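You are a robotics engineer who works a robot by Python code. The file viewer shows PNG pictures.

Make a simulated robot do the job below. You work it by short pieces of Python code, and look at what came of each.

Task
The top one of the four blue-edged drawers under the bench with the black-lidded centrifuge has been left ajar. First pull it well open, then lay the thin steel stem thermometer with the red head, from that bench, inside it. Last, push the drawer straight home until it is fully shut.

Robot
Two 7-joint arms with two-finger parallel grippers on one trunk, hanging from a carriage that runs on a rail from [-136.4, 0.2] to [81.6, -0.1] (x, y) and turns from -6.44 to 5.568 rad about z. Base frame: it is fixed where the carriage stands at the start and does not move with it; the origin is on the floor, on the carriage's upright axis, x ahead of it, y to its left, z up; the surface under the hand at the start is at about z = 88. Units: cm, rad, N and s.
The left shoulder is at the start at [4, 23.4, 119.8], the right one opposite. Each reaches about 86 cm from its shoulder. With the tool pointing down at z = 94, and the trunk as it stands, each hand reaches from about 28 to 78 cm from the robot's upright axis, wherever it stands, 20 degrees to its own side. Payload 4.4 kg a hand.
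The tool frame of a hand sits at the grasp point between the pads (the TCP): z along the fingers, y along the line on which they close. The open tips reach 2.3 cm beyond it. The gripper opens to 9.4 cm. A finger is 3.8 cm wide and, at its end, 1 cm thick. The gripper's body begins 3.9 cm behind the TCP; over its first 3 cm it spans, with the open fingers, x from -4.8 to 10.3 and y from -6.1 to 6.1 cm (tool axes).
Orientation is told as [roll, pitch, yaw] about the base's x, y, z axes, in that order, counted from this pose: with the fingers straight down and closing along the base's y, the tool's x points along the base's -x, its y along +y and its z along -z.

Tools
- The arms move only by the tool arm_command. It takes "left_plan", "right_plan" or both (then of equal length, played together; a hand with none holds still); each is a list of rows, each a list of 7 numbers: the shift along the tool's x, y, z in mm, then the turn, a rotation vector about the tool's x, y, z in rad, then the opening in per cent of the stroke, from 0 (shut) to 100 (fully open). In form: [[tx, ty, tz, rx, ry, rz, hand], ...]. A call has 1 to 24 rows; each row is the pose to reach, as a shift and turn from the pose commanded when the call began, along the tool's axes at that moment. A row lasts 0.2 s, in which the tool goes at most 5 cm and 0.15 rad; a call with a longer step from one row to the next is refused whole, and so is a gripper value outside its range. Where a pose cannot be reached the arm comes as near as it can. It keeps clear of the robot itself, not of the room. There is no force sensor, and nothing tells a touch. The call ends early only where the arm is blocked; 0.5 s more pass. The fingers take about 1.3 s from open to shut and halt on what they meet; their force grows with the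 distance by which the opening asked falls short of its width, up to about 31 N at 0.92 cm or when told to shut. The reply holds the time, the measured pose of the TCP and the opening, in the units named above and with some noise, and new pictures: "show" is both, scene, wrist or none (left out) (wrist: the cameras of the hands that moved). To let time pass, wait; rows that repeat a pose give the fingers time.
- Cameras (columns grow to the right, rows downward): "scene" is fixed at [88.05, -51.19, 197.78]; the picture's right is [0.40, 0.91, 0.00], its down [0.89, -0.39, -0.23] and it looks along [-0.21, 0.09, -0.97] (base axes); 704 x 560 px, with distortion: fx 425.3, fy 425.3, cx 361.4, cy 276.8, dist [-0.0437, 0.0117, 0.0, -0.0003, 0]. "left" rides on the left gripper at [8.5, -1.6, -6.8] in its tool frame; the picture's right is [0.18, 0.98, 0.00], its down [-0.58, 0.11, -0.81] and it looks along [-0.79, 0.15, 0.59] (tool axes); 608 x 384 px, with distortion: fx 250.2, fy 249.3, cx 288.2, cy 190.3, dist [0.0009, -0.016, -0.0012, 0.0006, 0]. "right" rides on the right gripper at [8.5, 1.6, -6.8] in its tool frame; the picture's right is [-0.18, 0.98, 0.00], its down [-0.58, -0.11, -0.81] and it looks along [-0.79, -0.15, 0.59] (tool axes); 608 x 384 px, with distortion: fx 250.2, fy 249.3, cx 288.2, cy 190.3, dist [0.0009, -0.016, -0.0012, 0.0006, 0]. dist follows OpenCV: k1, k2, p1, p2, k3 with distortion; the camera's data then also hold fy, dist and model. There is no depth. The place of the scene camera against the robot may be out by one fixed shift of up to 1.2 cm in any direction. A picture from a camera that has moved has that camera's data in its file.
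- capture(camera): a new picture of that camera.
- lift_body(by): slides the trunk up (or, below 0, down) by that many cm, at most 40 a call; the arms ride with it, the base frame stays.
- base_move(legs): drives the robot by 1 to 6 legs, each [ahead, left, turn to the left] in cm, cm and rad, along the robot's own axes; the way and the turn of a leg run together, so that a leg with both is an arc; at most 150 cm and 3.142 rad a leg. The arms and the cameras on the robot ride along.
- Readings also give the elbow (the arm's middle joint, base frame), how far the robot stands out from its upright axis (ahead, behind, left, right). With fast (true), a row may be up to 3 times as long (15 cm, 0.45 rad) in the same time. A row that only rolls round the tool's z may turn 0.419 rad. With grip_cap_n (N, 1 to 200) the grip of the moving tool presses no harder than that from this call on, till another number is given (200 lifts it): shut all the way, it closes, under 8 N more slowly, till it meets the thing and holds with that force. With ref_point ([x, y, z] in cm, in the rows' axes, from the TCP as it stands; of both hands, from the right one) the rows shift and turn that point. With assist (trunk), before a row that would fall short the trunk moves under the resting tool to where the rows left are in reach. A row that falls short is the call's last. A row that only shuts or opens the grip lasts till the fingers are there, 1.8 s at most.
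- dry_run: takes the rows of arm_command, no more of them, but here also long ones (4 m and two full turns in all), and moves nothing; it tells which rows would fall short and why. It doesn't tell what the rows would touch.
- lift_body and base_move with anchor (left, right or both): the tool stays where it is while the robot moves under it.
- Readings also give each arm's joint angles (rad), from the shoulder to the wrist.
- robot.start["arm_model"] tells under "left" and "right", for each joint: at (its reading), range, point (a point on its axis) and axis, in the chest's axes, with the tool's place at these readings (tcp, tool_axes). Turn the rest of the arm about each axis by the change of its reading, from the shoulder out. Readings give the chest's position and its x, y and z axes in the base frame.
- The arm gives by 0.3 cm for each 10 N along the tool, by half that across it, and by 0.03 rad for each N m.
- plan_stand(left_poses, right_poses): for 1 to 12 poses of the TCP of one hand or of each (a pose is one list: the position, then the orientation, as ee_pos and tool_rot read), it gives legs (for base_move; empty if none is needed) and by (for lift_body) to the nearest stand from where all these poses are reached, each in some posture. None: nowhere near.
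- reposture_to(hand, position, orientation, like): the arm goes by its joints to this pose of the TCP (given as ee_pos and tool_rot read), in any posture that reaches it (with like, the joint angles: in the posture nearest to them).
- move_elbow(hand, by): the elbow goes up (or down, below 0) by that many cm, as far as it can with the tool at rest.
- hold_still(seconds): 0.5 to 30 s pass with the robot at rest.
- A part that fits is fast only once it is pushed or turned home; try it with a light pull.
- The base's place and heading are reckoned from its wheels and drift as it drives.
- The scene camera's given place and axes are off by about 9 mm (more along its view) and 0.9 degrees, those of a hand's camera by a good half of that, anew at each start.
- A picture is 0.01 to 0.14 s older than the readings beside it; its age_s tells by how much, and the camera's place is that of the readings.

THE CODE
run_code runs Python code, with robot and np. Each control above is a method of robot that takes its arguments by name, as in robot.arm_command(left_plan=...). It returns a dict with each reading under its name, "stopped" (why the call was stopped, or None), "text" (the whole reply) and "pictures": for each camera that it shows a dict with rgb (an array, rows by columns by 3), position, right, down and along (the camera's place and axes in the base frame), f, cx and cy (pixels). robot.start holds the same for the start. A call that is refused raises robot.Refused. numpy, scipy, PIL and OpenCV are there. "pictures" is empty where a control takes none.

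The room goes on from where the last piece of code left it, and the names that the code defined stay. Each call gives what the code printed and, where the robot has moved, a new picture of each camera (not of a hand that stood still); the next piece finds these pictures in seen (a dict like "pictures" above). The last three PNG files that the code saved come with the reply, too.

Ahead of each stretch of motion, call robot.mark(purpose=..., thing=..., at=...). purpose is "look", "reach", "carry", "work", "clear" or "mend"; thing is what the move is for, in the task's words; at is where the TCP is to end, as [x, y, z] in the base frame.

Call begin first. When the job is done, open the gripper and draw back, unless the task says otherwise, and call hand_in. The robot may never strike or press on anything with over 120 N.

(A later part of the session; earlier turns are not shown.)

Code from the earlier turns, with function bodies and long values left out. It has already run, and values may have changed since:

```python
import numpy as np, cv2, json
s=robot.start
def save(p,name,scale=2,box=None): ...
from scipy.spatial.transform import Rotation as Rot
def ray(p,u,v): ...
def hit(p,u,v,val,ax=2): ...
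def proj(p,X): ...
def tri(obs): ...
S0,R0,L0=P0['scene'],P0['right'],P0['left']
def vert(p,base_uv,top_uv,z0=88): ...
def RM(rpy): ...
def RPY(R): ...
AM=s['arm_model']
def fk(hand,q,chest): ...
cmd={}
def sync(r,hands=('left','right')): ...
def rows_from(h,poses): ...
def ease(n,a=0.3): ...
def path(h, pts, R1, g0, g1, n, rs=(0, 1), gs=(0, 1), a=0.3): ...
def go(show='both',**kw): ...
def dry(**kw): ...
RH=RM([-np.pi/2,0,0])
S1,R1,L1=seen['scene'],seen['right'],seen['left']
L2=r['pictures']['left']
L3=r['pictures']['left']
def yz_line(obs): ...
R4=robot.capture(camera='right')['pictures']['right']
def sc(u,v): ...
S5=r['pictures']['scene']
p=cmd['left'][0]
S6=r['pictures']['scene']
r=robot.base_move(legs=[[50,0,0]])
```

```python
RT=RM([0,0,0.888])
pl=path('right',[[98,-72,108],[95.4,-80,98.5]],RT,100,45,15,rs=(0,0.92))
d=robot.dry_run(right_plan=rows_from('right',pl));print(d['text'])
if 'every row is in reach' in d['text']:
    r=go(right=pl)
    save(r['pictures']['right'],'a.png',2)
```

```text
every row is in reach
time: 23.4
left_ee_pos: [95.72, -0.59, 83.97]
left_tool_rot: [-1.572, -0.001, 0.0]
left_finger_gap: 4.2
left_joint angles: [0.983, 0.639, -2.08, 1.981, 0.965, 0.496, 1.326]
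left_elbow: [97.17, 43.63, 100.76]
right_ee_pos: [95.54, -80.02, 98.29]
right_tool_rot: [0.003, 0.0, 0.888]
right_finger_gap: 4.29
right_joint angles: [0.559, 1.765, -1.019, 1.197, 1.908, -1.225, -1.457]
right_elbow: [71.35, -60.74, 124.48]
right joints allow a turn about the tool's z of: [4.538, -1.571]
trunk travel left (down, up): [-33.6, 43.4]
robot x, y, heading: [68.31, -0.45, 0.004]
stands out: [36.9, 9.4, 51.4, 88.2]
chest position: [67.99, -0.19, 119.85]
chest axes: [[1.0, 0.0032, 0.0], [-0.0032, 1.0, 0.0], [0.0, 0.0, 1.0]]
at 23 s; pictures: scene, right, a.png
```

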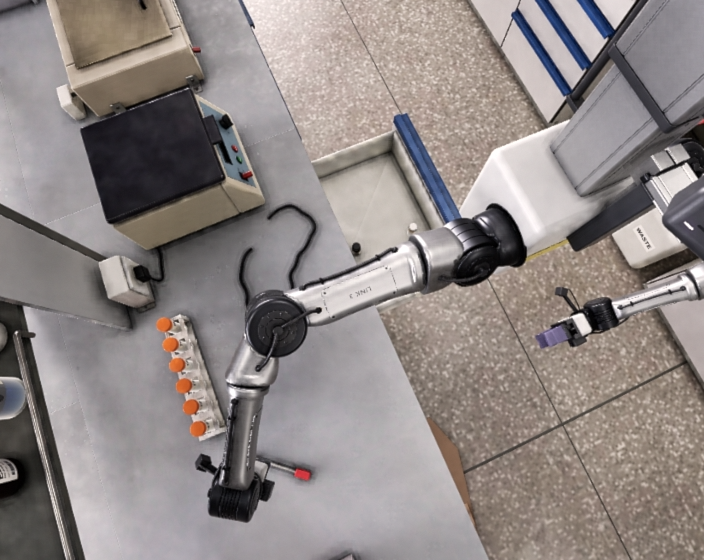

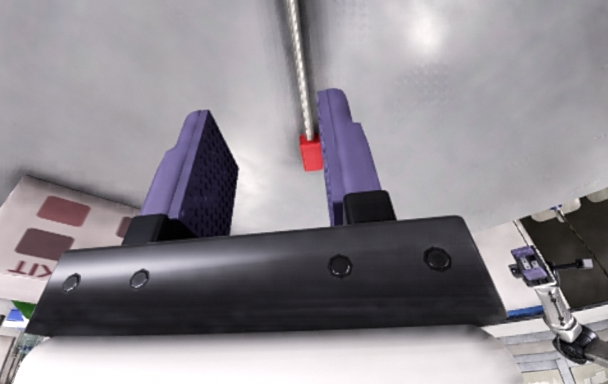

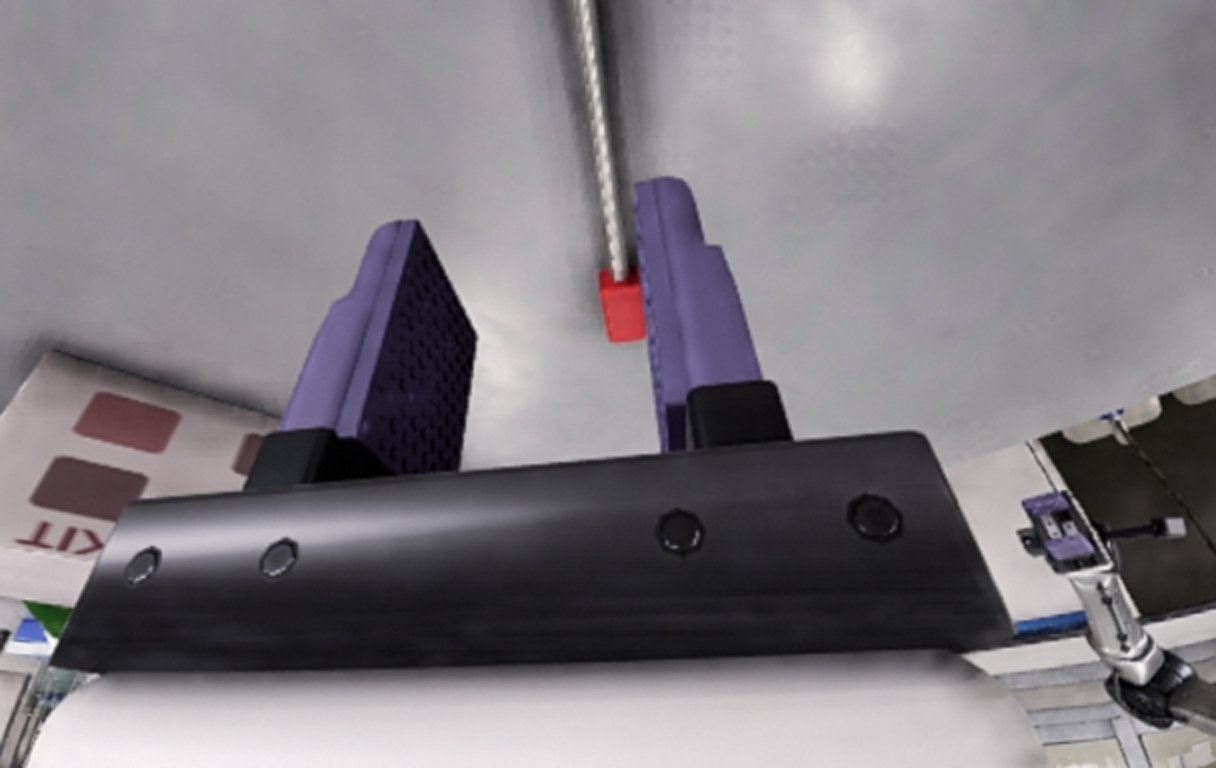

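```python
R7=r['pictures']['right'];r7=r
def totool(r,h,X): return RM(r[h+'_tool_rot']).T@(np.asarray(X)-np.array(r[h+'_ee_pos']))
for z in (88.6,89.0,89.4):
    A=hit(R7,292.5,0,z);B=hit(R7,310,138,z);print(z,A,B,np.arctan2(*(B-A)[1::-1]),totool(r,'right',A),totool(r,'right',B))
print('head',[hit(R7,u,v,90) for u,v in [(300.5,141),(305,171),(322,170)]])
print('width',np.linalg.norm(hit(R7,286,0,89)-hit(R7,299,0,89)))
zt=r['right_ee_pos'][2]-2.3
for uv in [(208,110),(238,168),(318,92)]: print(totool(r,'right',hit(R7,*uv,zt)))
print(proj(R7,[r['left_ee_pos']]))
save(R7,'a.png',6,(190,0,380,190))
```

```text
88.6 [ 92.37 -82.42  88.6 ] [ 98.95 -74.69  88.6 ] 0.8657525086946629 [3.86 0.92 9.69] [-6.29  0.69  9.69]
89.0 [ 92.29 -82.5   89.  ] [ 98.7  -74.96  89.  ] 0.8657525086946638 [3.97 0.93 9.29] [-5.92  0.71  9.29]
89.4 [ 92.2  -82.58  89.4 ] [ 98.46 -75.22  89.4 ] 0.8657525086946626 [4.09 0.95 8.89] [-5.56  0.73  8.89]
head [array([ 98.82, -75.99,  90.  ]), array([101.29, -73.16,  90.  ]), array([100.18, -72.06,  90.  ])]
width 0.6969688514879807
[ 2.79 -3.03  2.29]
[-1.04 -3.06  2.29]
[2.76 1.7  2.31]
[[532.11 263.75]]
at 23 s; pictures: a.png
```

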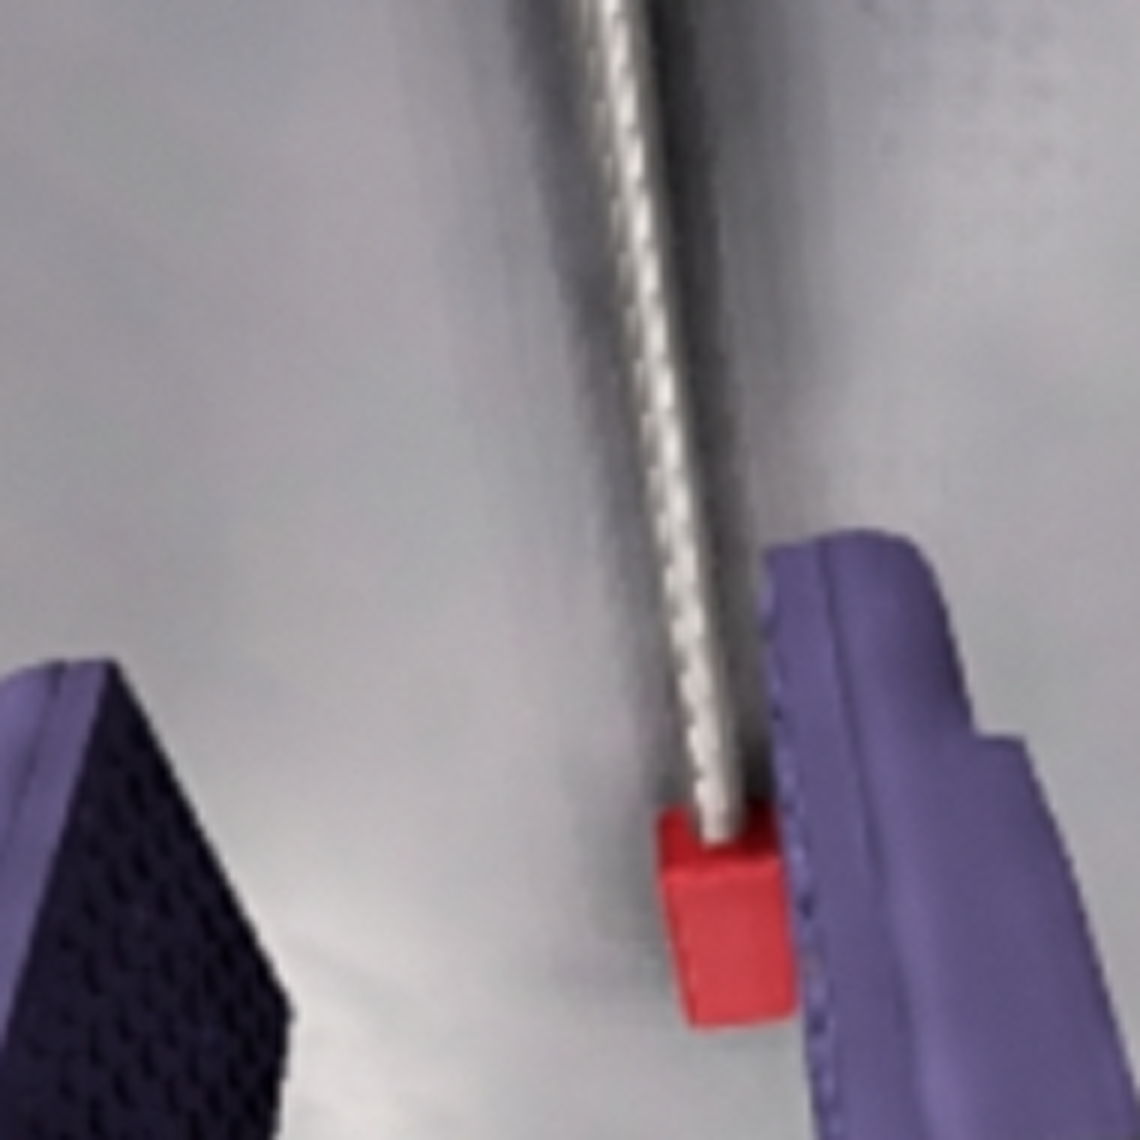

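```python
def edge_pts(p,rows,u0,u1,dark_right=True):
    g=cv2.GaussianBlur(p['rgb'].astype(float).mean(2),(0,0),0.7);out=[]
    for v in rows:
        seg=g[v,u0:u1];d=np.diff(seg)
        i=np.argmin(d) if dark_right else np.argmax(d)
        if 0<i<len(d)-1:
            den=d[i-1]-2*d[i]+d[i+1];i=i+(0.5*(d[i-1]-d[i+1])/den if den else 0)
        out.append((u0+i+0.5,v))
    return out
e2=edge_pts(L2,[5,10,30,50,70,130,240],214,232);e3=edge_pts(L3,[5,12,20,30,100],182,200)
print(e2,e3)
for y in (-40,-40.5,-41):
    print(y,[round(hit(L2,u,v,y,1)[2],2) for u,v in e2],[round(hit(L3,u,v,y,1)[2],2) for u,v in e3])
e1=edge_pts(R1,[10,60,110,160,210],310,335);print(e1,[hit(R1,u,v,88.2) for u,v in e1])
e4=edge_pts(R4,[10,60,130,160,210],310,335);print(e4,[hit(R4,u,v,88.2) for u,v in e4])
# scene/hand check on the head
print(tri([(R7,305,171),(S0,310.5,473.5)]))
```

```text
[(np.float64(218.21486961130984), 5), (np.float64(218.10456984262), 10), (np.float64(219.0029003721789), 30), (np.float64(219.2833706288572), 50), (np.float64(220.06868364834372), 70), (np.float64(221.29953582022017), 130), (np.float64(225.08067059269405), 240)] [(np.float64(186.15563582464043), 5), (np.float64(187.2841278480078), 12), (np.float64(186.81057417679875), 20), (np.float64(188.667089114365), 30), (np.float64(187.31460576997844), 100)]
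-40 [np.float64(88.4), np.float64(88.41), np.float64(88.39), np.float64(88.41), np.float64(88.39), np.float64(88.44), np.float64(88.42)] [np.float64(88.47), np.float64(88.45), np.float64(88.5), np.float64(88.48), np.float64(88.93)]
-40.5 [np.float64(88.49), np.float64(88.5), np.float64(88.47), np.float64(88.49), np.float64(88.48), np.float64(88.53), np.float64(88.51)] [np.float64(88.61), np.float64(88.59), np.float64(88.65), np.float64(88.62), np.float64(89.1)]
-41 [np.float64(88.57), np.float64(88.59), np.float64(88.56), np.float64(88.58), np.float64(88.56), np.float64(88.61), np.float64(88.59)] [np.float64(88.75), np.float64(88.73), np.float64(88.79), np.float64(88.76), np.float64(89.26)]
[(np.float64(315.5273724763222), 10), (np.float64(318.7638539853095), 60), (np.float64(322.1188874740383), 110), (np.float64(325.682124130415), 160), (np.float64(329.49275332037826), 210)] [array([ 53.11, -40.82,  88.2 ]), array([ 57.57, -40.92,  88.2 ]), array([ 63.69, -41.03,  88.2 ]), array([ 72.66, -41.15,  88.2 ]), array([ 87.14, -41.31,  88.2 ])]
[(np.float64(314.2752592353387), 10), (np.float64(318.2967780638278), 60), (np.float64(323.5885368271248), 130), (np.float64(326.07345125205245), 160), (np.float64(329.6222004176947), 210)] [array([ 53.32, -40.97,  88.2 ]), array([ 57.8 , -41.01,  88.2 ]), array([ 67.1, -41.1,  88.2]), array([ 72.95, -41.13,  88.2 ]), array([ 87.48, -41.31,  88.2 ])]
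(array([103.56, -71.42,  87.73]), [0.4, 0.4])
at 23 s; pictures: none, as the robot has not moved
```

```python
G=np.array(r7['right_ee_pos'])+RM(r7['right_tool_rot'])@np.array([-1.5,1.45,0]);G[:2]-=np.array([0.07,-0.01]);G[2]=90.7
print(G)
RT=RM([0,0,0.877])
robot.mark(purpose='reach',thing='stem thermometer',at=[float(x) for x in G])
r=go(right=path('right',[[G[0],G[1],96],G],RT,45,36,8,a=0.4))
R8=r['pictures']['right'];r8=r
save(R8,'a.png',3,(120,0,480,260))
```

```text
[ 95.29 -77.93  90.7 ]
time: 25.4
left_ee_pos: [95.72, -0.59, 83.97]
left_tool_rot: [-1.572, -0.001, 0.0]
left_finger_gap: 4.2
left_joint angles: [0.983, 0.639, -2.08, 1.981, 0.965, 0.496, 1.326]
left_elbow: [97.17, 43.63, 100.76]
right_ee_pos: [95.41, -77.85, 90.73]
right_tool_rot: [0.002, 0.002, 0.878]
right_finger_gap: 3.48
right_joint angles: [0.515, 1.712, -1.14, 1.251, 1.923, -1.038, -1.4]
right_elbow: [72.31, -60.8, 122.45]
right joints allow a turn about the tool's z of: [4.363, -1.571]
trunk travel left (down, up): [-33.6, 43.4]
robot x, y, heading: [68.31, -0.45, 0.004]
stands out: [36.9, 9.4, 51.4, 85.9]
chest position: [67.99, -0.18, 119.85]
chest axes: [[1.0, 0.0032, 0.0], [-0.0032, 1.0, 0.0], [0.0, 0.0, 1.0]]
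at 25 s; pictures: scene, right, a.png
```

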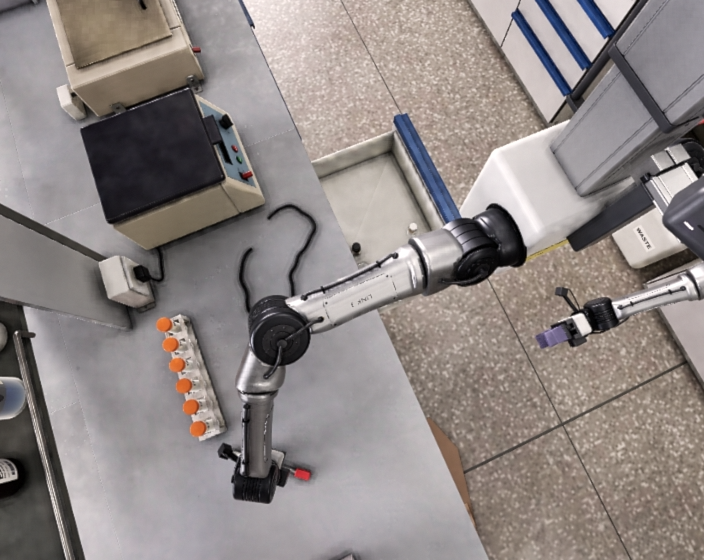

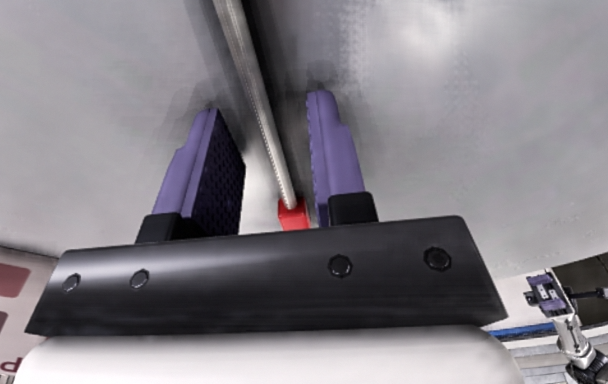

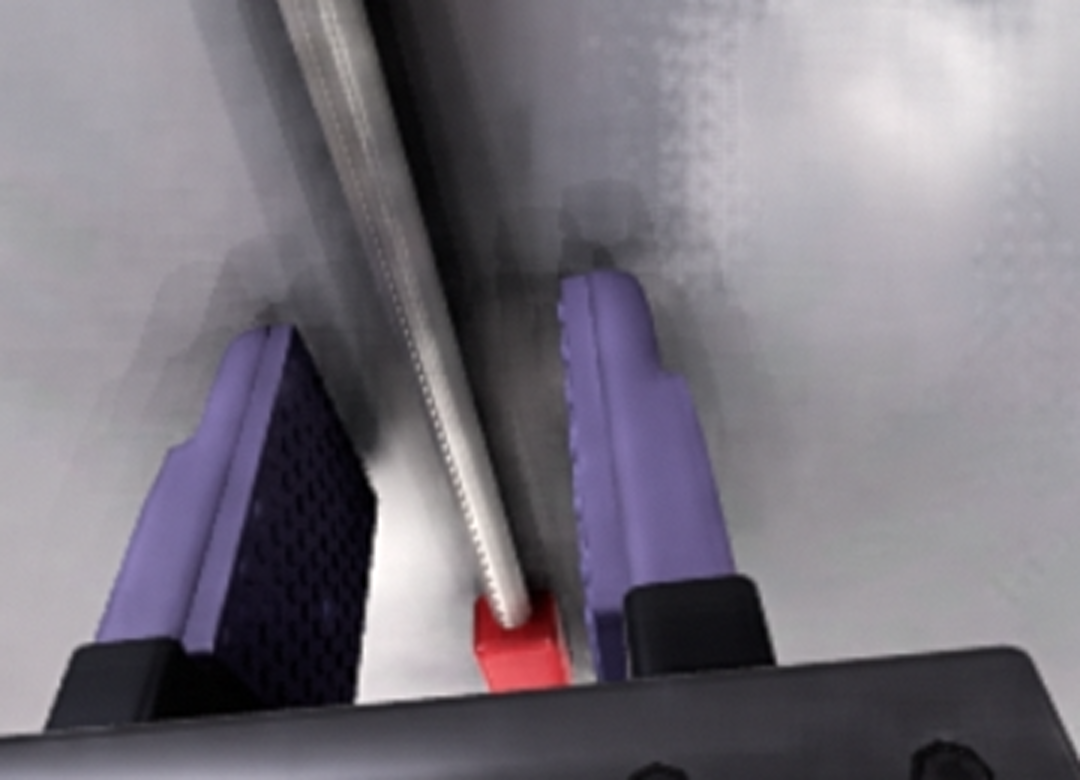

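```python
def c7(u,v): return 190+u/6-0.42,v/6-0.42
def c8(u,v): return 120+u/3-0.33,v/3-0.33
for n,a,b in [('bottom-left',(657,815),(476,599)),('top-left',(666,876),(476,650)),('stem joint',(720,825),(511,613))]:
    X,e=tri([(R7,*c7(*a)),(R8,*c8(*b))]);print(n,X,e,totool(r8,'right',X))
zt=r8['right_ee_pos'][2]-2.3
for uv in [(293,325),(377,497),(560,280)]: print(totool(r8,'right',hit(R8,*c8(*uv),zt)))
for z in (88.6,88.9):
    print([totool(r8,'right',hit(R8,*c8(*uv),z)) for uv in [(277,0),(362,0),(388,300),(443,300),(511,613)]])
```

```text
bottom-left [ 99.58 -75.29  88.19] [0.07, 0.07] [-4.64 -1.58  2.53]
top-left [ 99.47 -75.31  89.56] [0.05, 0.05] [-4.55 -1.5   1.15]
stem joint [ 98.72 -74.95  88.87] [0.02, 0.02] [-4.35 -0.7   1.85]
[ 2.87 -2.5   2.3 ]
[-0.82 -2.49  2.29]
[2.87 1.3  2.31]
[array([ 6.56, -1.05,  2.14]), array([ 6.4 , -0.23,  2.14]), array([ 3.11, -1.  ,  2.13]), array([ 2.97, -0.28,  2.14]), array([-4.78, -0.75,  2.12])]
[array([ 6.63, -0.96,  1.84]), array([ 6.47, -0.16,  1.84]), array([ 3.3 , -0.92,  1.83]), array([ 3.16, -0.21,  1.84]), array([-4.33, -0.67,  1.82])]
at 25 s; pictures: none, as the robot has not moved
```

```python
p=cmd['right'][0].copy()
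r=go(right=[(p,RT,0)],show='wrist')
R9=r['pictures']['right'];r9=r
save(R9,'a.png',3,(120,0,480,260))
```

```text
time: 26.4
left_ee_pos: [95.72, -0.59, 83.98]
left_tool_rot: [-1.572, -0.001, 0.0]
left_finger_gap: 4.2
left_joint angles: [0.983, 0.637, -2.08, 1.981, 0.965, 0.496, 1.326]
left_elbow: [97.17, 43.63, 100.76]
right_ee_pos: [95.4, -77.85, 90.73]
right_tool_rot: [0.002, 0.002, 0.878]
right_finger_gap: 0.63
right_joint angles: [0.515, 1.712, -1.141, 1.251, 1.923, -1.038, -1.4]
right_elbow: [72.31, -60.8, 122.45]
right joints allow a turn about the tool's z of: [4.363, -1.571]
trunk travel left (down, up): [-33.6, 43.4]
robot x, y, heading: [68.31, -0.45, 0.004]
stands out: [36.9, 9.4, 51.4, 85.9]
chest position: [68.0, -0.18, 119.85]
chest axes: [[1.0, 0.0032, 0.0], [-0.0032, 1.0, 0.0], [0.0, 0.0, 1.0]]
at 26 s; pictures: scene, right, a.png
```

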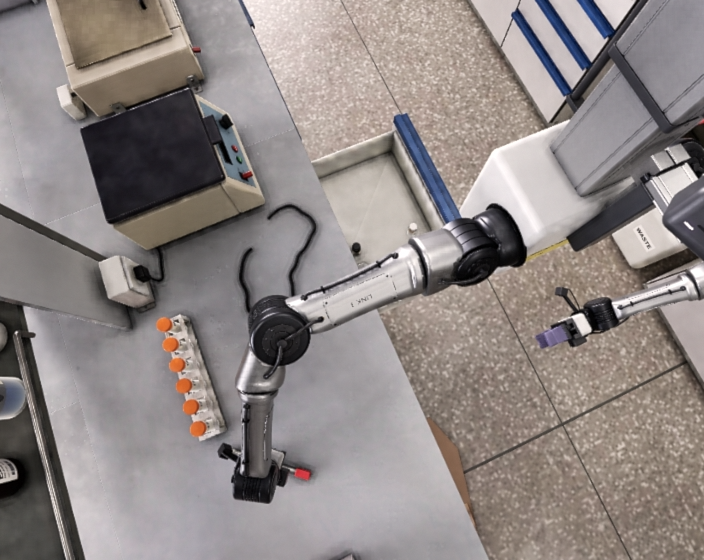

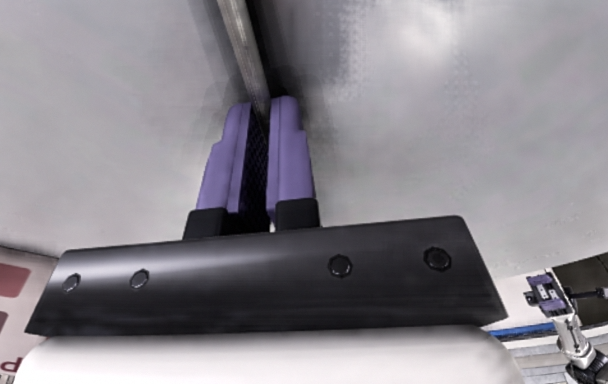

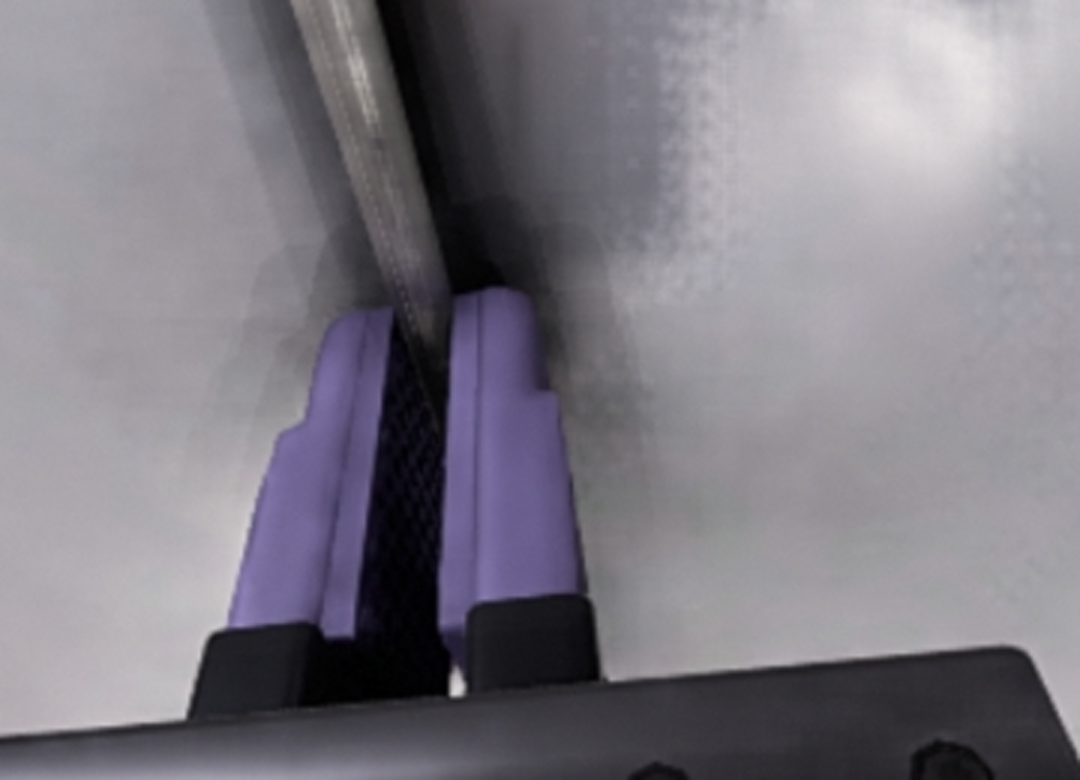

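```python
def fk_all(hand,q,chest):
    m=AM[hand];R=np.eye(3);t=np.zeros(3);pts=[];axs=[]
    for a0,p,ax,qi in zip(m['at'],m['point'],m['axis'],q):
        p=np.array(p);ax=np.array(ax)/np.linalg.norm(ax)
        pts.append(R@p+t+chest);axs.append(R@ax)
        Ri=Rot.from_rotvec(ax*(qi-a0)).as_matrix()
        t=R@(p-Ri@p)+t;R=R@Ri
    return R@np.array(m['tcp'])+t+chest,R@np.array(m['tool_axes']).T,np.array(pts),np.array(axs)
def track(hand,q,chest,poses):
    q=np.array(q,float);out=[]
    for p,Rt,*_ in poses:
        for it in range(12):
            x,R,pts,axs=fk_all(hand,q,chest)
            e=np.r_[(p-x)/100,Rot.from_matrix(Rt@R.T).as_rotvec()]
            J=np.array([np.r_[np.cross(a,x-c)/100,a] for a,c in zip(axs,pts)]).T
            q+=0.6*J.T@np.linalg.solve(J@J.T+1e-5*np.eye(6),e)
        out.append((q.copy(),fk_all(hand,q,chest)[2]))
    return out
keep=dict(cmd)
cmd['left']=(np.array([62.56,-4.39,107.05]),RM([0,0,0]))
o=track('left',s['left_joint angles'],np.array([18,0,119.7]),path('left',[[48,-12,86],[45.7,-28.5,83.7]],RH,100,62,17,rs=(0,0.92)));print(o[-1][0],o[-1][1][3],'real [0.728,-0.028,-1.752,1.478,1.241,0.192,1.073]')
cmd['left']=(np.array([45.7,-35.6,83.85]),RH)
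o=track('left',[0.771,-0.229,-1.815,1.246,1.211,0.253,1.199],np.array([18,0,119.7]),path('left',[[45.7,-10.6,83.9]],RH,0,0,20));print(o[-1][0],o[-1][1][3],'real [0.848,0.419,-1.897,1.874,1.14,0.326,1.162]')
cmd['right']=(np.array([103.21,-43.26,107.35]),RM([0,0,0]))
o=track('right',[0.354,1.48,-0.18,2.217,1.607,-1.765,0.672],np.array([68,-0.16,119.85]),pl);print(o[-1][0],o[-1][1][3],'real [0.559,1.765,-1.019,1.197,1.908,-1.225,-1.457]')
cmd.update(keep)
R0t=RM([0,0,0])
for b2 in (0,6,12,18):
    cmd.update(keep)
    pa=path('right',[[95.3,-77.9,104],[100,-60,102],[68+39-b2,-27.5,100]],R0t,0,0,20,rs=(0.15,1))
    o=track('right',r9['right_joint angles'],np.array([68,-0.18,119.85]),pa)
    cmd['right']=(np.array([39,-27.5,100.]),R0t)
    o2=track('right',o[-1][0],np.array([b2,-0.18,119.85]),path('right',[[39,-27.5,72.5]],R0t,0,0,10))
    print(b2,o[-1][0],o2[0][1][3],o2[-1][0],o2[-1][1][3])
cmd.update(keep)
S7=seen['scene']
for n,uv,z in [('switch',(248,175),98),('front base',(264,203),88),('panel low',(262,190),93),('panel top',(226,180),106),('knob',(226,121),101)]: print(n,hit(S7,*uv,z)+[-2.9,-0.6,0])
```

```text
[ 0.45 -0.02 -1.4   1.48  1.95 -0.18  0.06] [38.57 19.52 86.2 ] real [0.728,-0.028,-1.752,1.478,1.241,0.192,1.073]
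[ 0.84  0.43 -1.88  1.88  1.14  0.31  1.16] [47.64 36.17 95.36] real [0.848,0.419,-1.897,1.874,1.14,0.326,1.162]
[ 0.54  1.77 -1.01  1.2   1.91 -1.22 -1.46] [ 70.93 -60.83 124.86] real [0.559,1.765,-1.019,1.197,1.908,-1.225,-1.457]
0 [ 0.74  0.93 -0.68  2.27  1.31 -1.98  1.07] [ 21.56 -52.58 103.57] [ 0.37  0.83 -0.92  1.86  0.79 -1.44  0.82] [ 15.67 -49.47  95.19]
6 [ 0.66  1.02 -0.64  2.47  1.36 -1.95  1.19] [ 24.43 -54.68 104.38] [ 0.25  0.91 -0.93  2.02  0.73 -1.42  0.92] [ 18.09 -51.54  96.03]
12 [ 0.57  1.12 -0.61  2.65  1.39 -1.91  1.3 ] [ 27.37 -56.54 105.74] [ 0.12  0.98 -0.94  2.15  0.64 -1.38  1.01] [ 20.68 -53.23  97.18]
18 [ 0.48  1.22 -0.59  2.83  1.39 -1.84  1.41] [ 30.5  -58.18 107.8 ] [-0.    1.04 -0.97  2.26  0.52 -1.34  1.11] [ 23.67 -54.61  98.66]
switch [ 27.13 -57.97  98.  ]
front base [ 31.15 -57.45  88.  ]
panel low [ 29.89 -56.36  93.  ]
panel top [ 30.85 -62.69 106.  ]
knob [ 12.09 -57.76 101.  ]
at 26 s; pictures: none, as the robot has not moved
```

```python
def swivel(hand,q,chest,dz):
    q=np.array(q,float);x0,R0_,pts,_=fk_all(hand,q,chest);z0=pts[3][2];lim=np.array(AM[hand]['range'])
    for i in range(400):
        x,R,pts,axs=fk_all(hand,q,chest)
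        if pts[3][2]>=z0+dz: break
        J=np.array([np.r_[np.cross(a,x-c)/100,a] for a,c in zip(axs,pts)]).T
        n=np.linalg.svd(J)[2][-1]
        g=fk_all(hand,q+1e-3*n,chest)[2][3][2]-pts[3][2]
        if abs(g)<2e-3: break
        q=track(hand,q+0.02*np.sign(g)*n,chest,[(x0,R0_)])[0][0]
    return q
def margin(hand,q):
    lim=np.array(AM[hand]['range']);m=np.minimum(q-lim[:,0],lim[:,1]-q);return round(float(m.min()),2),int(m.argmin())+1
for b2,hx in ((4,39),(8,41),(11,44),(13,46)):
  for dz in (12,20):
    cmd.update(keep);ch=np.array([68,-0.18,119.85])
    pa=path('right',[[95.3,-77.9,102],[100,-60,99],[68+hx-b2,-28,96]],R0t,0,0,12,rs=(0.15,1))
    o=track('right',r9['right_joint angles'],ch,pa)
    q=swivel('right',o[-1][0],ch,dz);ch2=np.array([b2,-0.18,119.85])
    cmd['right']=(np.array([hx,-28,96.]),R0t)
    o2=track('right',q,ch2,path('right',[[40,-28,86],[40,-28,72.5]],R0t,0,0,8))
    print(b2,dz,'pre',margin('right',o[-1][0]),o[-1][1][3]-[68-b2,0,0],'hover',fk_all('right',q,ch2)[2][3],min(margin('right',a) for a,_ in o2),'end',o2[-1][0],o2[-1][1][3])
  for px in (41,45.7):
    cmd['left']=(np.array([b2+27.7,-0.5,84]),RH)
    o=track('left',r9['left_joint angles'],ch2,path('left',[[px,-4.6,84]],RH,0,0,4)+[(np.array([px,y,84]),RH) for y in np.linspace(-8,-38.3,8)])
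    print('   left',px,o[-1][0],margin('left',o[-1][0]),o[-1][1][3])
cmd.update(keep)
```

```text
4 12 pre (0.14, 4) [ 22.06 -54.85 104.37] hover [ 24.73 -57.1  116.49] (0.15, 4) end [ 1.    0.96 -1.83  1.94  0.93 -1.06  1.2 ] [ 27.61 -52.65 106.25]
4 20 pre (0.14, 4) [ 22.06 -54.85 104.37] hover [ 26.87 -55.79 124.44] (0.15, 4) end [ 1.36  0.84 -2.33  1.94  0.97 -0.82  1.41] [ 33.79 -49.87 112.2 ]
   left 41 [ 0.98 -0.42 -2.05  0.83  1.04  0.51  1.78] (-0.02, 2) [ 34.78   5.55 100.33]
   left 45.7 [ 1.01 -0.51 -2.17  0.56  0.95  0.65  2.06] (-0.11, 2) [ 33.57   2.71 101.52]
8 12 pre (0.07, 4) [ 24.98 -55.55 104.87] hover [ 27.85 -57.57 116.88] (0.08, 4) end [ 0.99  1.   -1.89  2.04  0.84 -1.06  1.29] [ 30.33 -53.62 106.57]
8 20 pre (0.07, 4) [ 24.98 -55.55 104.87] hover [ 30.21 -56.08 125.01] (0.08, 4) end [ 1.36  0.86 -2.39  2.04  0.84 -0.83  1.54] [ 36.96 -50.63 112.1 ]
   left 41 [ 0.92 -0.37 -1.96  0.99  1.11  0.41  1.57] (0.04, 2) [38.28  7.17 98.34]
   left 45.7 [ 0.99 -0.43 -2.07  0.8   1.03  0.53  1.82] (-0.03, 2) [ 38.75   5.21 100.6 ]
11 12 pre (0.07, 4) [ 27.98 -55.55 104.87] hover [ 30.85 -57.57 116.88] (0.07, 4) end [ 0.96  1.03 -1.92  2.11  0.76 -1.06  1.36] [ 32.13 -54.28 106.48]
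11 20 pre (0.07, 4) [ 27.98 -55.55 104.87] hover [ 33.21 -56.08 125.01] (0.07, 4) end [ 1.33  0.89 -2.41  2.11  0.74 -0.87  1.61] [ 38.92 -51.39 111.52]
   left 41 [ 0.85 -0.34 -1.9   1.07  1.16  0.34  1.4 ] (0.07, 2) [40.21  8.13 96.45]
   left 45.7 [ 0.95 -0.39 -2.    0.93  1.08  0.45  1.66] (0.02, 2) [41.62  6.53 99.27]
13 12 pre (0.07, 4) [ 29.98 -55.55 104.87] hover [ 32.85 -57.57 116.88] (0.05, 4) end [ 0.93  1.05 -1.93  2.15  0.7  -1.07  1.4 ] [ 33.33 -54.67 106.39]
13 20 pre (0.07, 4) [ 29.98 -55.55 104.87] hover [ 35.21 -56.08 125.01] (0.05, 4) end [ 1.3   0.91 -2.42  2.15  0.67 -0.89  1.66] [ 40.23 -51.83 111.08]
   left 41 [ 0.8  -0.32 -1.86  1.13  1.19  0.3   1.29] (0.08, 2) [41.16  8.69 95.03]
   left 45.7 [ 0.91 -0.36 -1.96  1.    1.11  0.41  1.55] (0.04, 2) [43.2   7.27 98.17]
at 26 s; pictures: none, as the robot has not moved
```

```python
b2=12;ch=np.array([68,-0.18,119.85]);cmd.update(keep)
lift=path('right',[[95.3,-77.9,96],[96.3,-75.5,100]],RT,0,0,6)
qa=track('right',r9['right_joint angles'],ch,lift)[-1][0]
H=np.array([68+46.5-b2,-28,98.])
cmd['right']=(lift[-1][0],RT)
o=track('right',qa,ch,path('right',[H],R0t,0,0,12));qb=swivel('right',o[-1][0],ch,20)
cmd.update(keep)
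print(qa,qb,margin('right',qb))
for t in np.linspace(0,1,9):
    x,R,pts,_=fk_all('right',qa+(qb-qa)*t,ch);print(x,RPY(R),'tip',x+R@[12.5,0,2.2],'elbow',pts[3])
cmd['right']=(np.array([46.5,-28,98.]),R0t)
o2=track('right',qb,np.array([b2,-0.18,119.85]),path('right',[[44,-28,88],[40,-28,84],[40,-28,72.5]],R0t,0,0,10))
for a,pts in o2: print(a,margin('right',a),pts[3],pts[5])
cmd.update(keep)
```

```text
[ 0.56  1.84 -1.    1.41  1.89 -1.2  -1.29] [ 1.95  1.12 -2.22  2.41  1.45 -1.24  1.25] (0.11, 4)
[ 96.3 -75.5 100. ] [-0.    0.    0.88] tip [ 88.31 -85.11  97.8 ] elbow [ 69.44 -60.39 127.16]
[ 98.72 -68.9   95.1 ] [ 0.09 -0.05  0.72] tip [ 89.26 -76.88  92.25] elbow [ 70.29 -60.97 123.65]
[101.54 -61.47  92.05] [ 0.16 -0.06  0.58] tip [ 91.05 -67.96  89.08] elbow [ 72.17 -61.19 120.74]
[104.09 -53.76  90.8 ] [ 0.22 -0.05  0.48] tip [ 92.88 -59.02  88.05] elbow [ 74.87 -61.07 118.7 ]
[105.84 -46.34  91.04] [ 0.24 -0.02  0.39] tip [ 94.11 -50.58  88.69] elbow [ 78.11 -60.64 117.7 ]
[106.5  -39.71  92.3 ] [0.22 0.02 0.31] tip [ 94.41 -43.02  90.34] elbow [ 81.56 -59.91 117.86]
[106.04 -34.28  94.1 ] [0.17 0.04 0.22] tip [ 93.68 -36.64  92.38] elbow [ 84.9  -58.91 119.19]
[104.61 -30.34  96.07] [0.09 0.03 0.12] tip [ 92.1  -31.61  94.3 ] elbow [ 87.8  -57.67 121.63]
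[102.5 -28.   98. ] [-0. -0.  0.] tip [ 90.  -28.   95.8] elbow [ 89.99 -56.21 125.01]
[ 1.93  1.12 -2.24  2.41  1.42 -1.23  1.27] (0.11, 4) [ 34.15 -56.18 124.63] [ 46.26 -28.   113.3 ]
[ 1.89  1.11 -2.26  2.41  1.36 -1.2   1.29] (0.1, 4) [ 34.5  -56.09 123.8 ] [ 45.71 -28.   111.37]
[ 1.81  1.1  -2.29  2.41  1.25 -1.16  1.34] (0.1, 4) [ 35.04 -55.92 122.44] [ 44.73 -28.   108.45]
[ 1.72  1.08 -2.33  2.4   1.13 -1.11  1.39] (0.11, 4) [ 35.67 -55.63 120.72] [ 43.46 -28.   105.07]
[ 1.63  1.06 -2.35  2.38  1.01 -1.07  1.45] (0.13, 4) [ 36.33 -55.21 118.83] [ 42.19 -28.   101.68]
[ 1.53  1.03 -2.37  2.34  0.9  -1.02  1.51] (0.18, 4) [ 37.04 -54.61 116.78] [ 41.13 -28.    98.22]
[ 1.43  0.99 -2.38  2.28  0.81 -0.98  1.56] (0.19, 3) [ 37.77 -53.8  114.59] [ 40.41 -28.    94.68]
[ 1.36  0.96 -2.38  2.21  0.75 -0.94  1.59] (0.19, 3) [ 38.38 -52.95 112.68] [ 40.09 -28.    91.62]
[ 1.31  0.93 -2.37  2.16  0.72 -0.91  1.6 ] (0.19, 3) [ 38.74 -52.33 111.43] [ 40.01 -28.    89.62]
[ 1.29  0.92 -2.37  2.13  0.71 -0.9   1.61] (0.19, 3) [ 38.9  -52.02 110.85] [ 40.  -28.   88.7]
at 26 s; pictures: none, as the robot has not moved
```

```python
robot.mark(purpose='carry',thing='stem thermometer',at=[40,-28,72.5])
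pa=path('right',[[95.3,-77.9,101],[96,-74,101],[101,-50,98],H],R0t,0,0,20,rs=(0.15,1))
print([np.round(p[0],1).tolist() for p in pa[:7]])
d=robot.dry_run(right_plan=rows_from('right',pa));print(d['text'])
if 'every row is in reach' in d['text']:
    r=go(right=pa)
    save(r['pictures']['right'],'a.png',3,(120,0,480,260))
```

```text
[[95.3, -77.9, 91.4], [95.3, -77.9, 92.7], [95.4, -77.6, 94.5], [95.6, -76.6, 96.6], [96.0, -74.2, 98.3], [96.6, -70.8, 99.1], [97.3, -67.1, 99.4]]
every row is in reach
time: 30.9
left_ee_pos: [95.7, -0.59, 83.96]
left_tool_rot: [-1.572, -0.001, 0.0]
left_finger_gap: 4.2
left_joint angles: [0.983, 0.637, -2.082, 1.979, 0.965, 0.497, 1.328]
left_elbow: [97.17, 43.63, 100.76]
right_ee_pos: [102.41, -28.12, 97.98]
right_tool_rot: [0.005, 0.002, -0.003]
right_finger_gap: 0.63
right_joint angles: [0.73, 1.098, -0.806, 2.407, 1.325, -1.81, 1.143]
right_elbow: [86.5, -55.76, 107.08]
right joints allow a turn about the tool's z of: [1.92, -4.189]
trunk travel left (down, up): [-33.6, 43.4]
robot x, y, heading: [68.31, -0.45, 0.004]
stands out: [39.5, 9.4, 51.3, 63.4]
chest position: [67.99, -0.19, 119.9]
chest axes: [[1.0, 0.0032, -0.0001], [-0.0032, 1.0, -0.0001], [0.0001, 0.0001, 1.0]]
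at 31 s; pictures: scene, right, a.png
```

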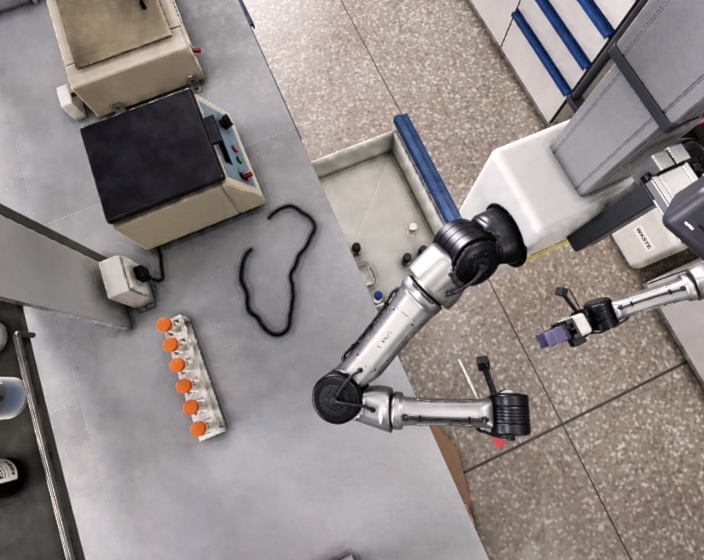

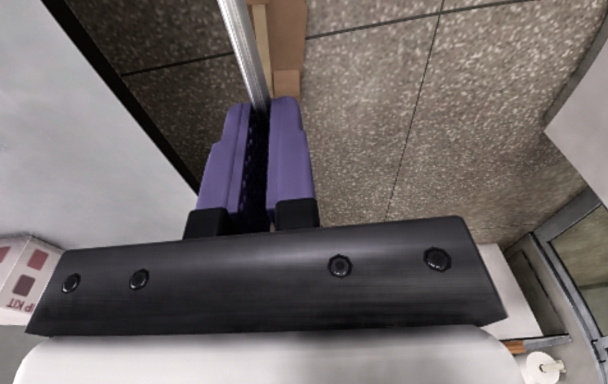

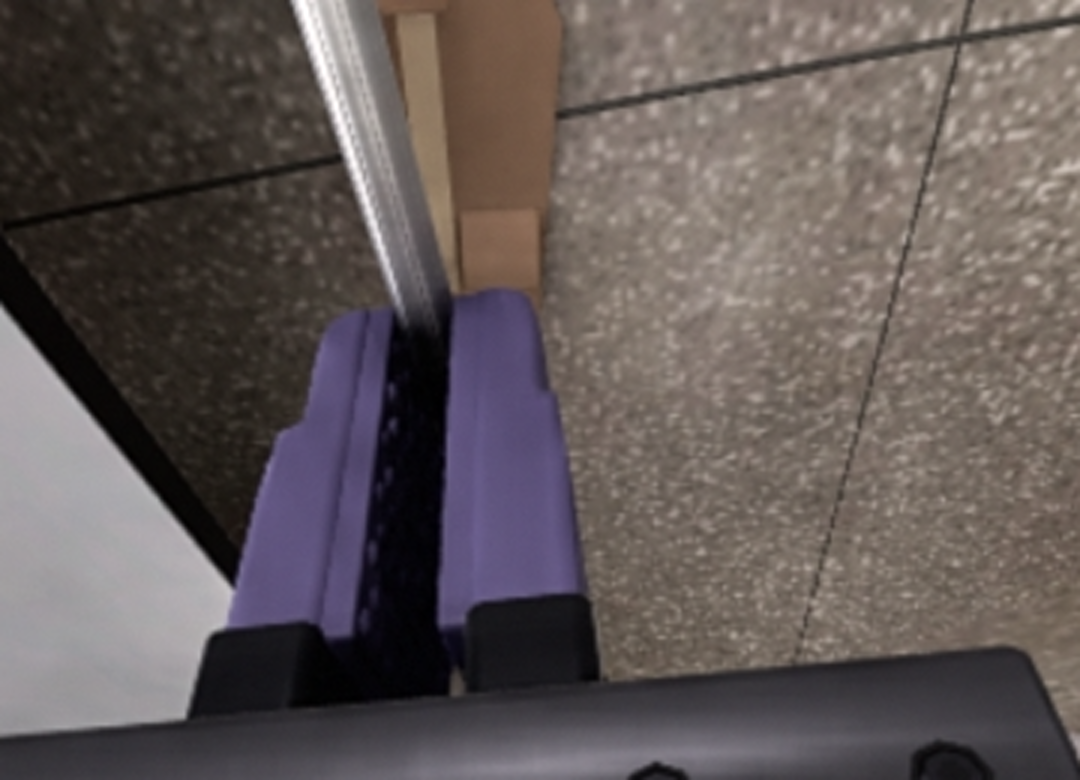

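```python
r=robot.move_elbow(hand='right',by=17);print(r['text'])
if r['right_elbow'][2]>120 and not r['stopped']:
    r=robot.base_move(legs=[[-56,0,0]]);print(r['text']);sync(r)
```

```text
time: 33.3
left_ee_pos: [95.85, -0.52, 83.93]
left_tool_rot: [-1.572, -0.001, 0.0]
left_finger_gap: 4.2
left_joint angles: [0.984, 0.637, -2.082, 1.979, 0.967, 0.497, 1.326]
left_elbow: [97.17, 43.63, 100.76]
right_ee_pos: [102.53, -28.01, 98.05]
right_tool_rot: [0.003, 0.002, -0.001]
right_finger_gap: 0.63
right_joint angles: [1.908, 1.141, -2.175, 2.407, 1.447, -1.269, 1.246]
right_elbow: [89.83, -56.27, 123.95]
trunk travel left (down, up): [-33.6, 43.4]
robot x, y, heading: [68.31, -0.45, 0.004]
stands out: [39.4, 9.4, 51.3, 63.8]
chest position: [68.07, -0.17, 119.87]
chest axes: [[1.0, 0.0032, 0.0004], [-0.0032, 1.0, -0.0001], [-0.0004, 0.0001, 1.0]]
time: 36.9
left_ee_pos: [38.87, -0.83, 83.88]
left_tool_rot: [-1.574, 0.001, -0.016]
left_finger_gap: 4.2
left_joint angles: [0.984, 0.637, -2.082, 1.979, 0.967, 0.497, 1.326]
left_elbow: [41.52, 42.97, 101.09]
right_ee_pos: [45.13, -28.44, 97.98]
right_tool_rot: [0.003, 0.002, -0.016]
right_finger_gap: 0.63
right_joint angles: [1.906, 1.143, -2.171, 2.407, 1.447, -1.271, 1.246]
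right_elbow: [31.5, -56.53, 124.12]
trunk travel left (down, up): [-33.6, 43.4]
robot x, y, heading: [11.16, -0.02, -0.009]
stands out: [39.3, 9.4, 51.3, 63.8]
chest position: [10.99, 0.04, 119.91]
chest axes: [[0.9999, -0.0131, -0.0004], [0.0131, 0.9999, 0.0001], [0.0004, -0.0001, 1.0]]
at 37 s; pictures: scene, right, left
```

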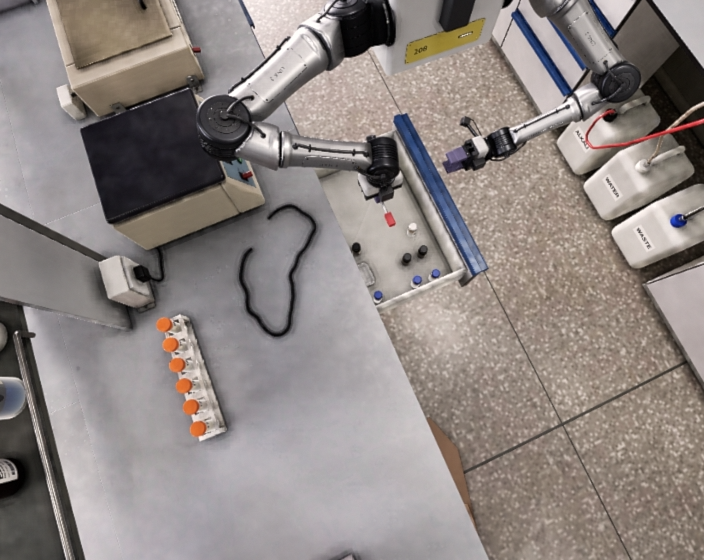

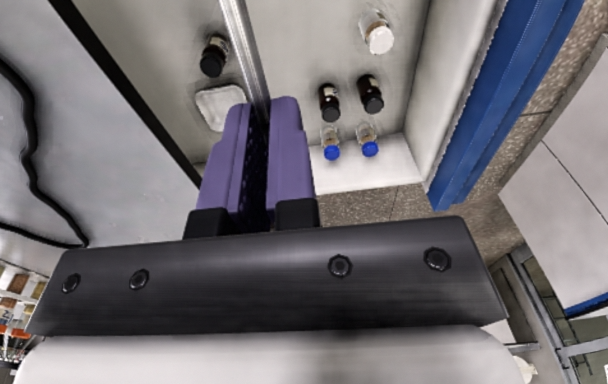

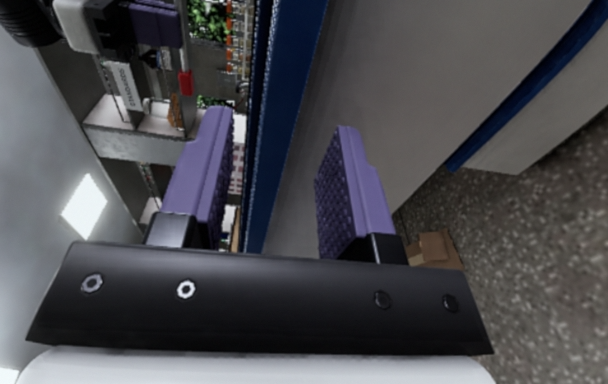

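```python
R10=seen['right'];S10=seen['scene'];L10=seen['left'];r10=r
R4s=dict(R4);R4s['position']=R4['position']+np.array([0,3.87,0])
print('floor corner',tri([(R4s,465,47.3),(R10,403,132)]))
print('wall top corner',tri([(R4s,495,85),(R10,424,180)]))
print('blue1',tri([(R4s,396,57.5),(R10,332,153)]),'blue2',tri([(R4s,436.5,53),(R10,370.5,149)]))
for n,uv in dict(w=(380,40),k0=(211,66),k1=(331,114),k2=(374,105)).items(): print(n,hit(R10,*uv,75.5))
print('head',hit(S10,390,219,96),'tip',hit(S10,381,196,96))
save(R10,'a.png',4,(170,0,470,220))
save(R4,'b.png',5,(310,0,540,130))
save(S10,'c.png',5,(300,110,500,310))
```

```text
floor corner (array([ 68.03, -13.38,  71.92]), [0.09, 0.09])
wall top corner (array([ 68.81, -12.94,  81.76]), [0.02, 0.02])
blue1 (array([ 64.97, -25.75,  77.27]), [0.02, 0.02]) blue2 (array([ 65.45, -19.98,  77.08]), [0.08, 0.08])
w [ 50.44 -19.45  75.5 ]
k0 [ 49.39 -38.73  75.5 ]
k1 [ 59.08 -25.32  75.5 ]
k2 [ 58.8  -19.54  75.5 ]
head [ 55.12 -28.65  96.  ] tip [ 48.45 -28.12  96.  ]
at 37 s; pictures: a.png, b.png, c.png
```

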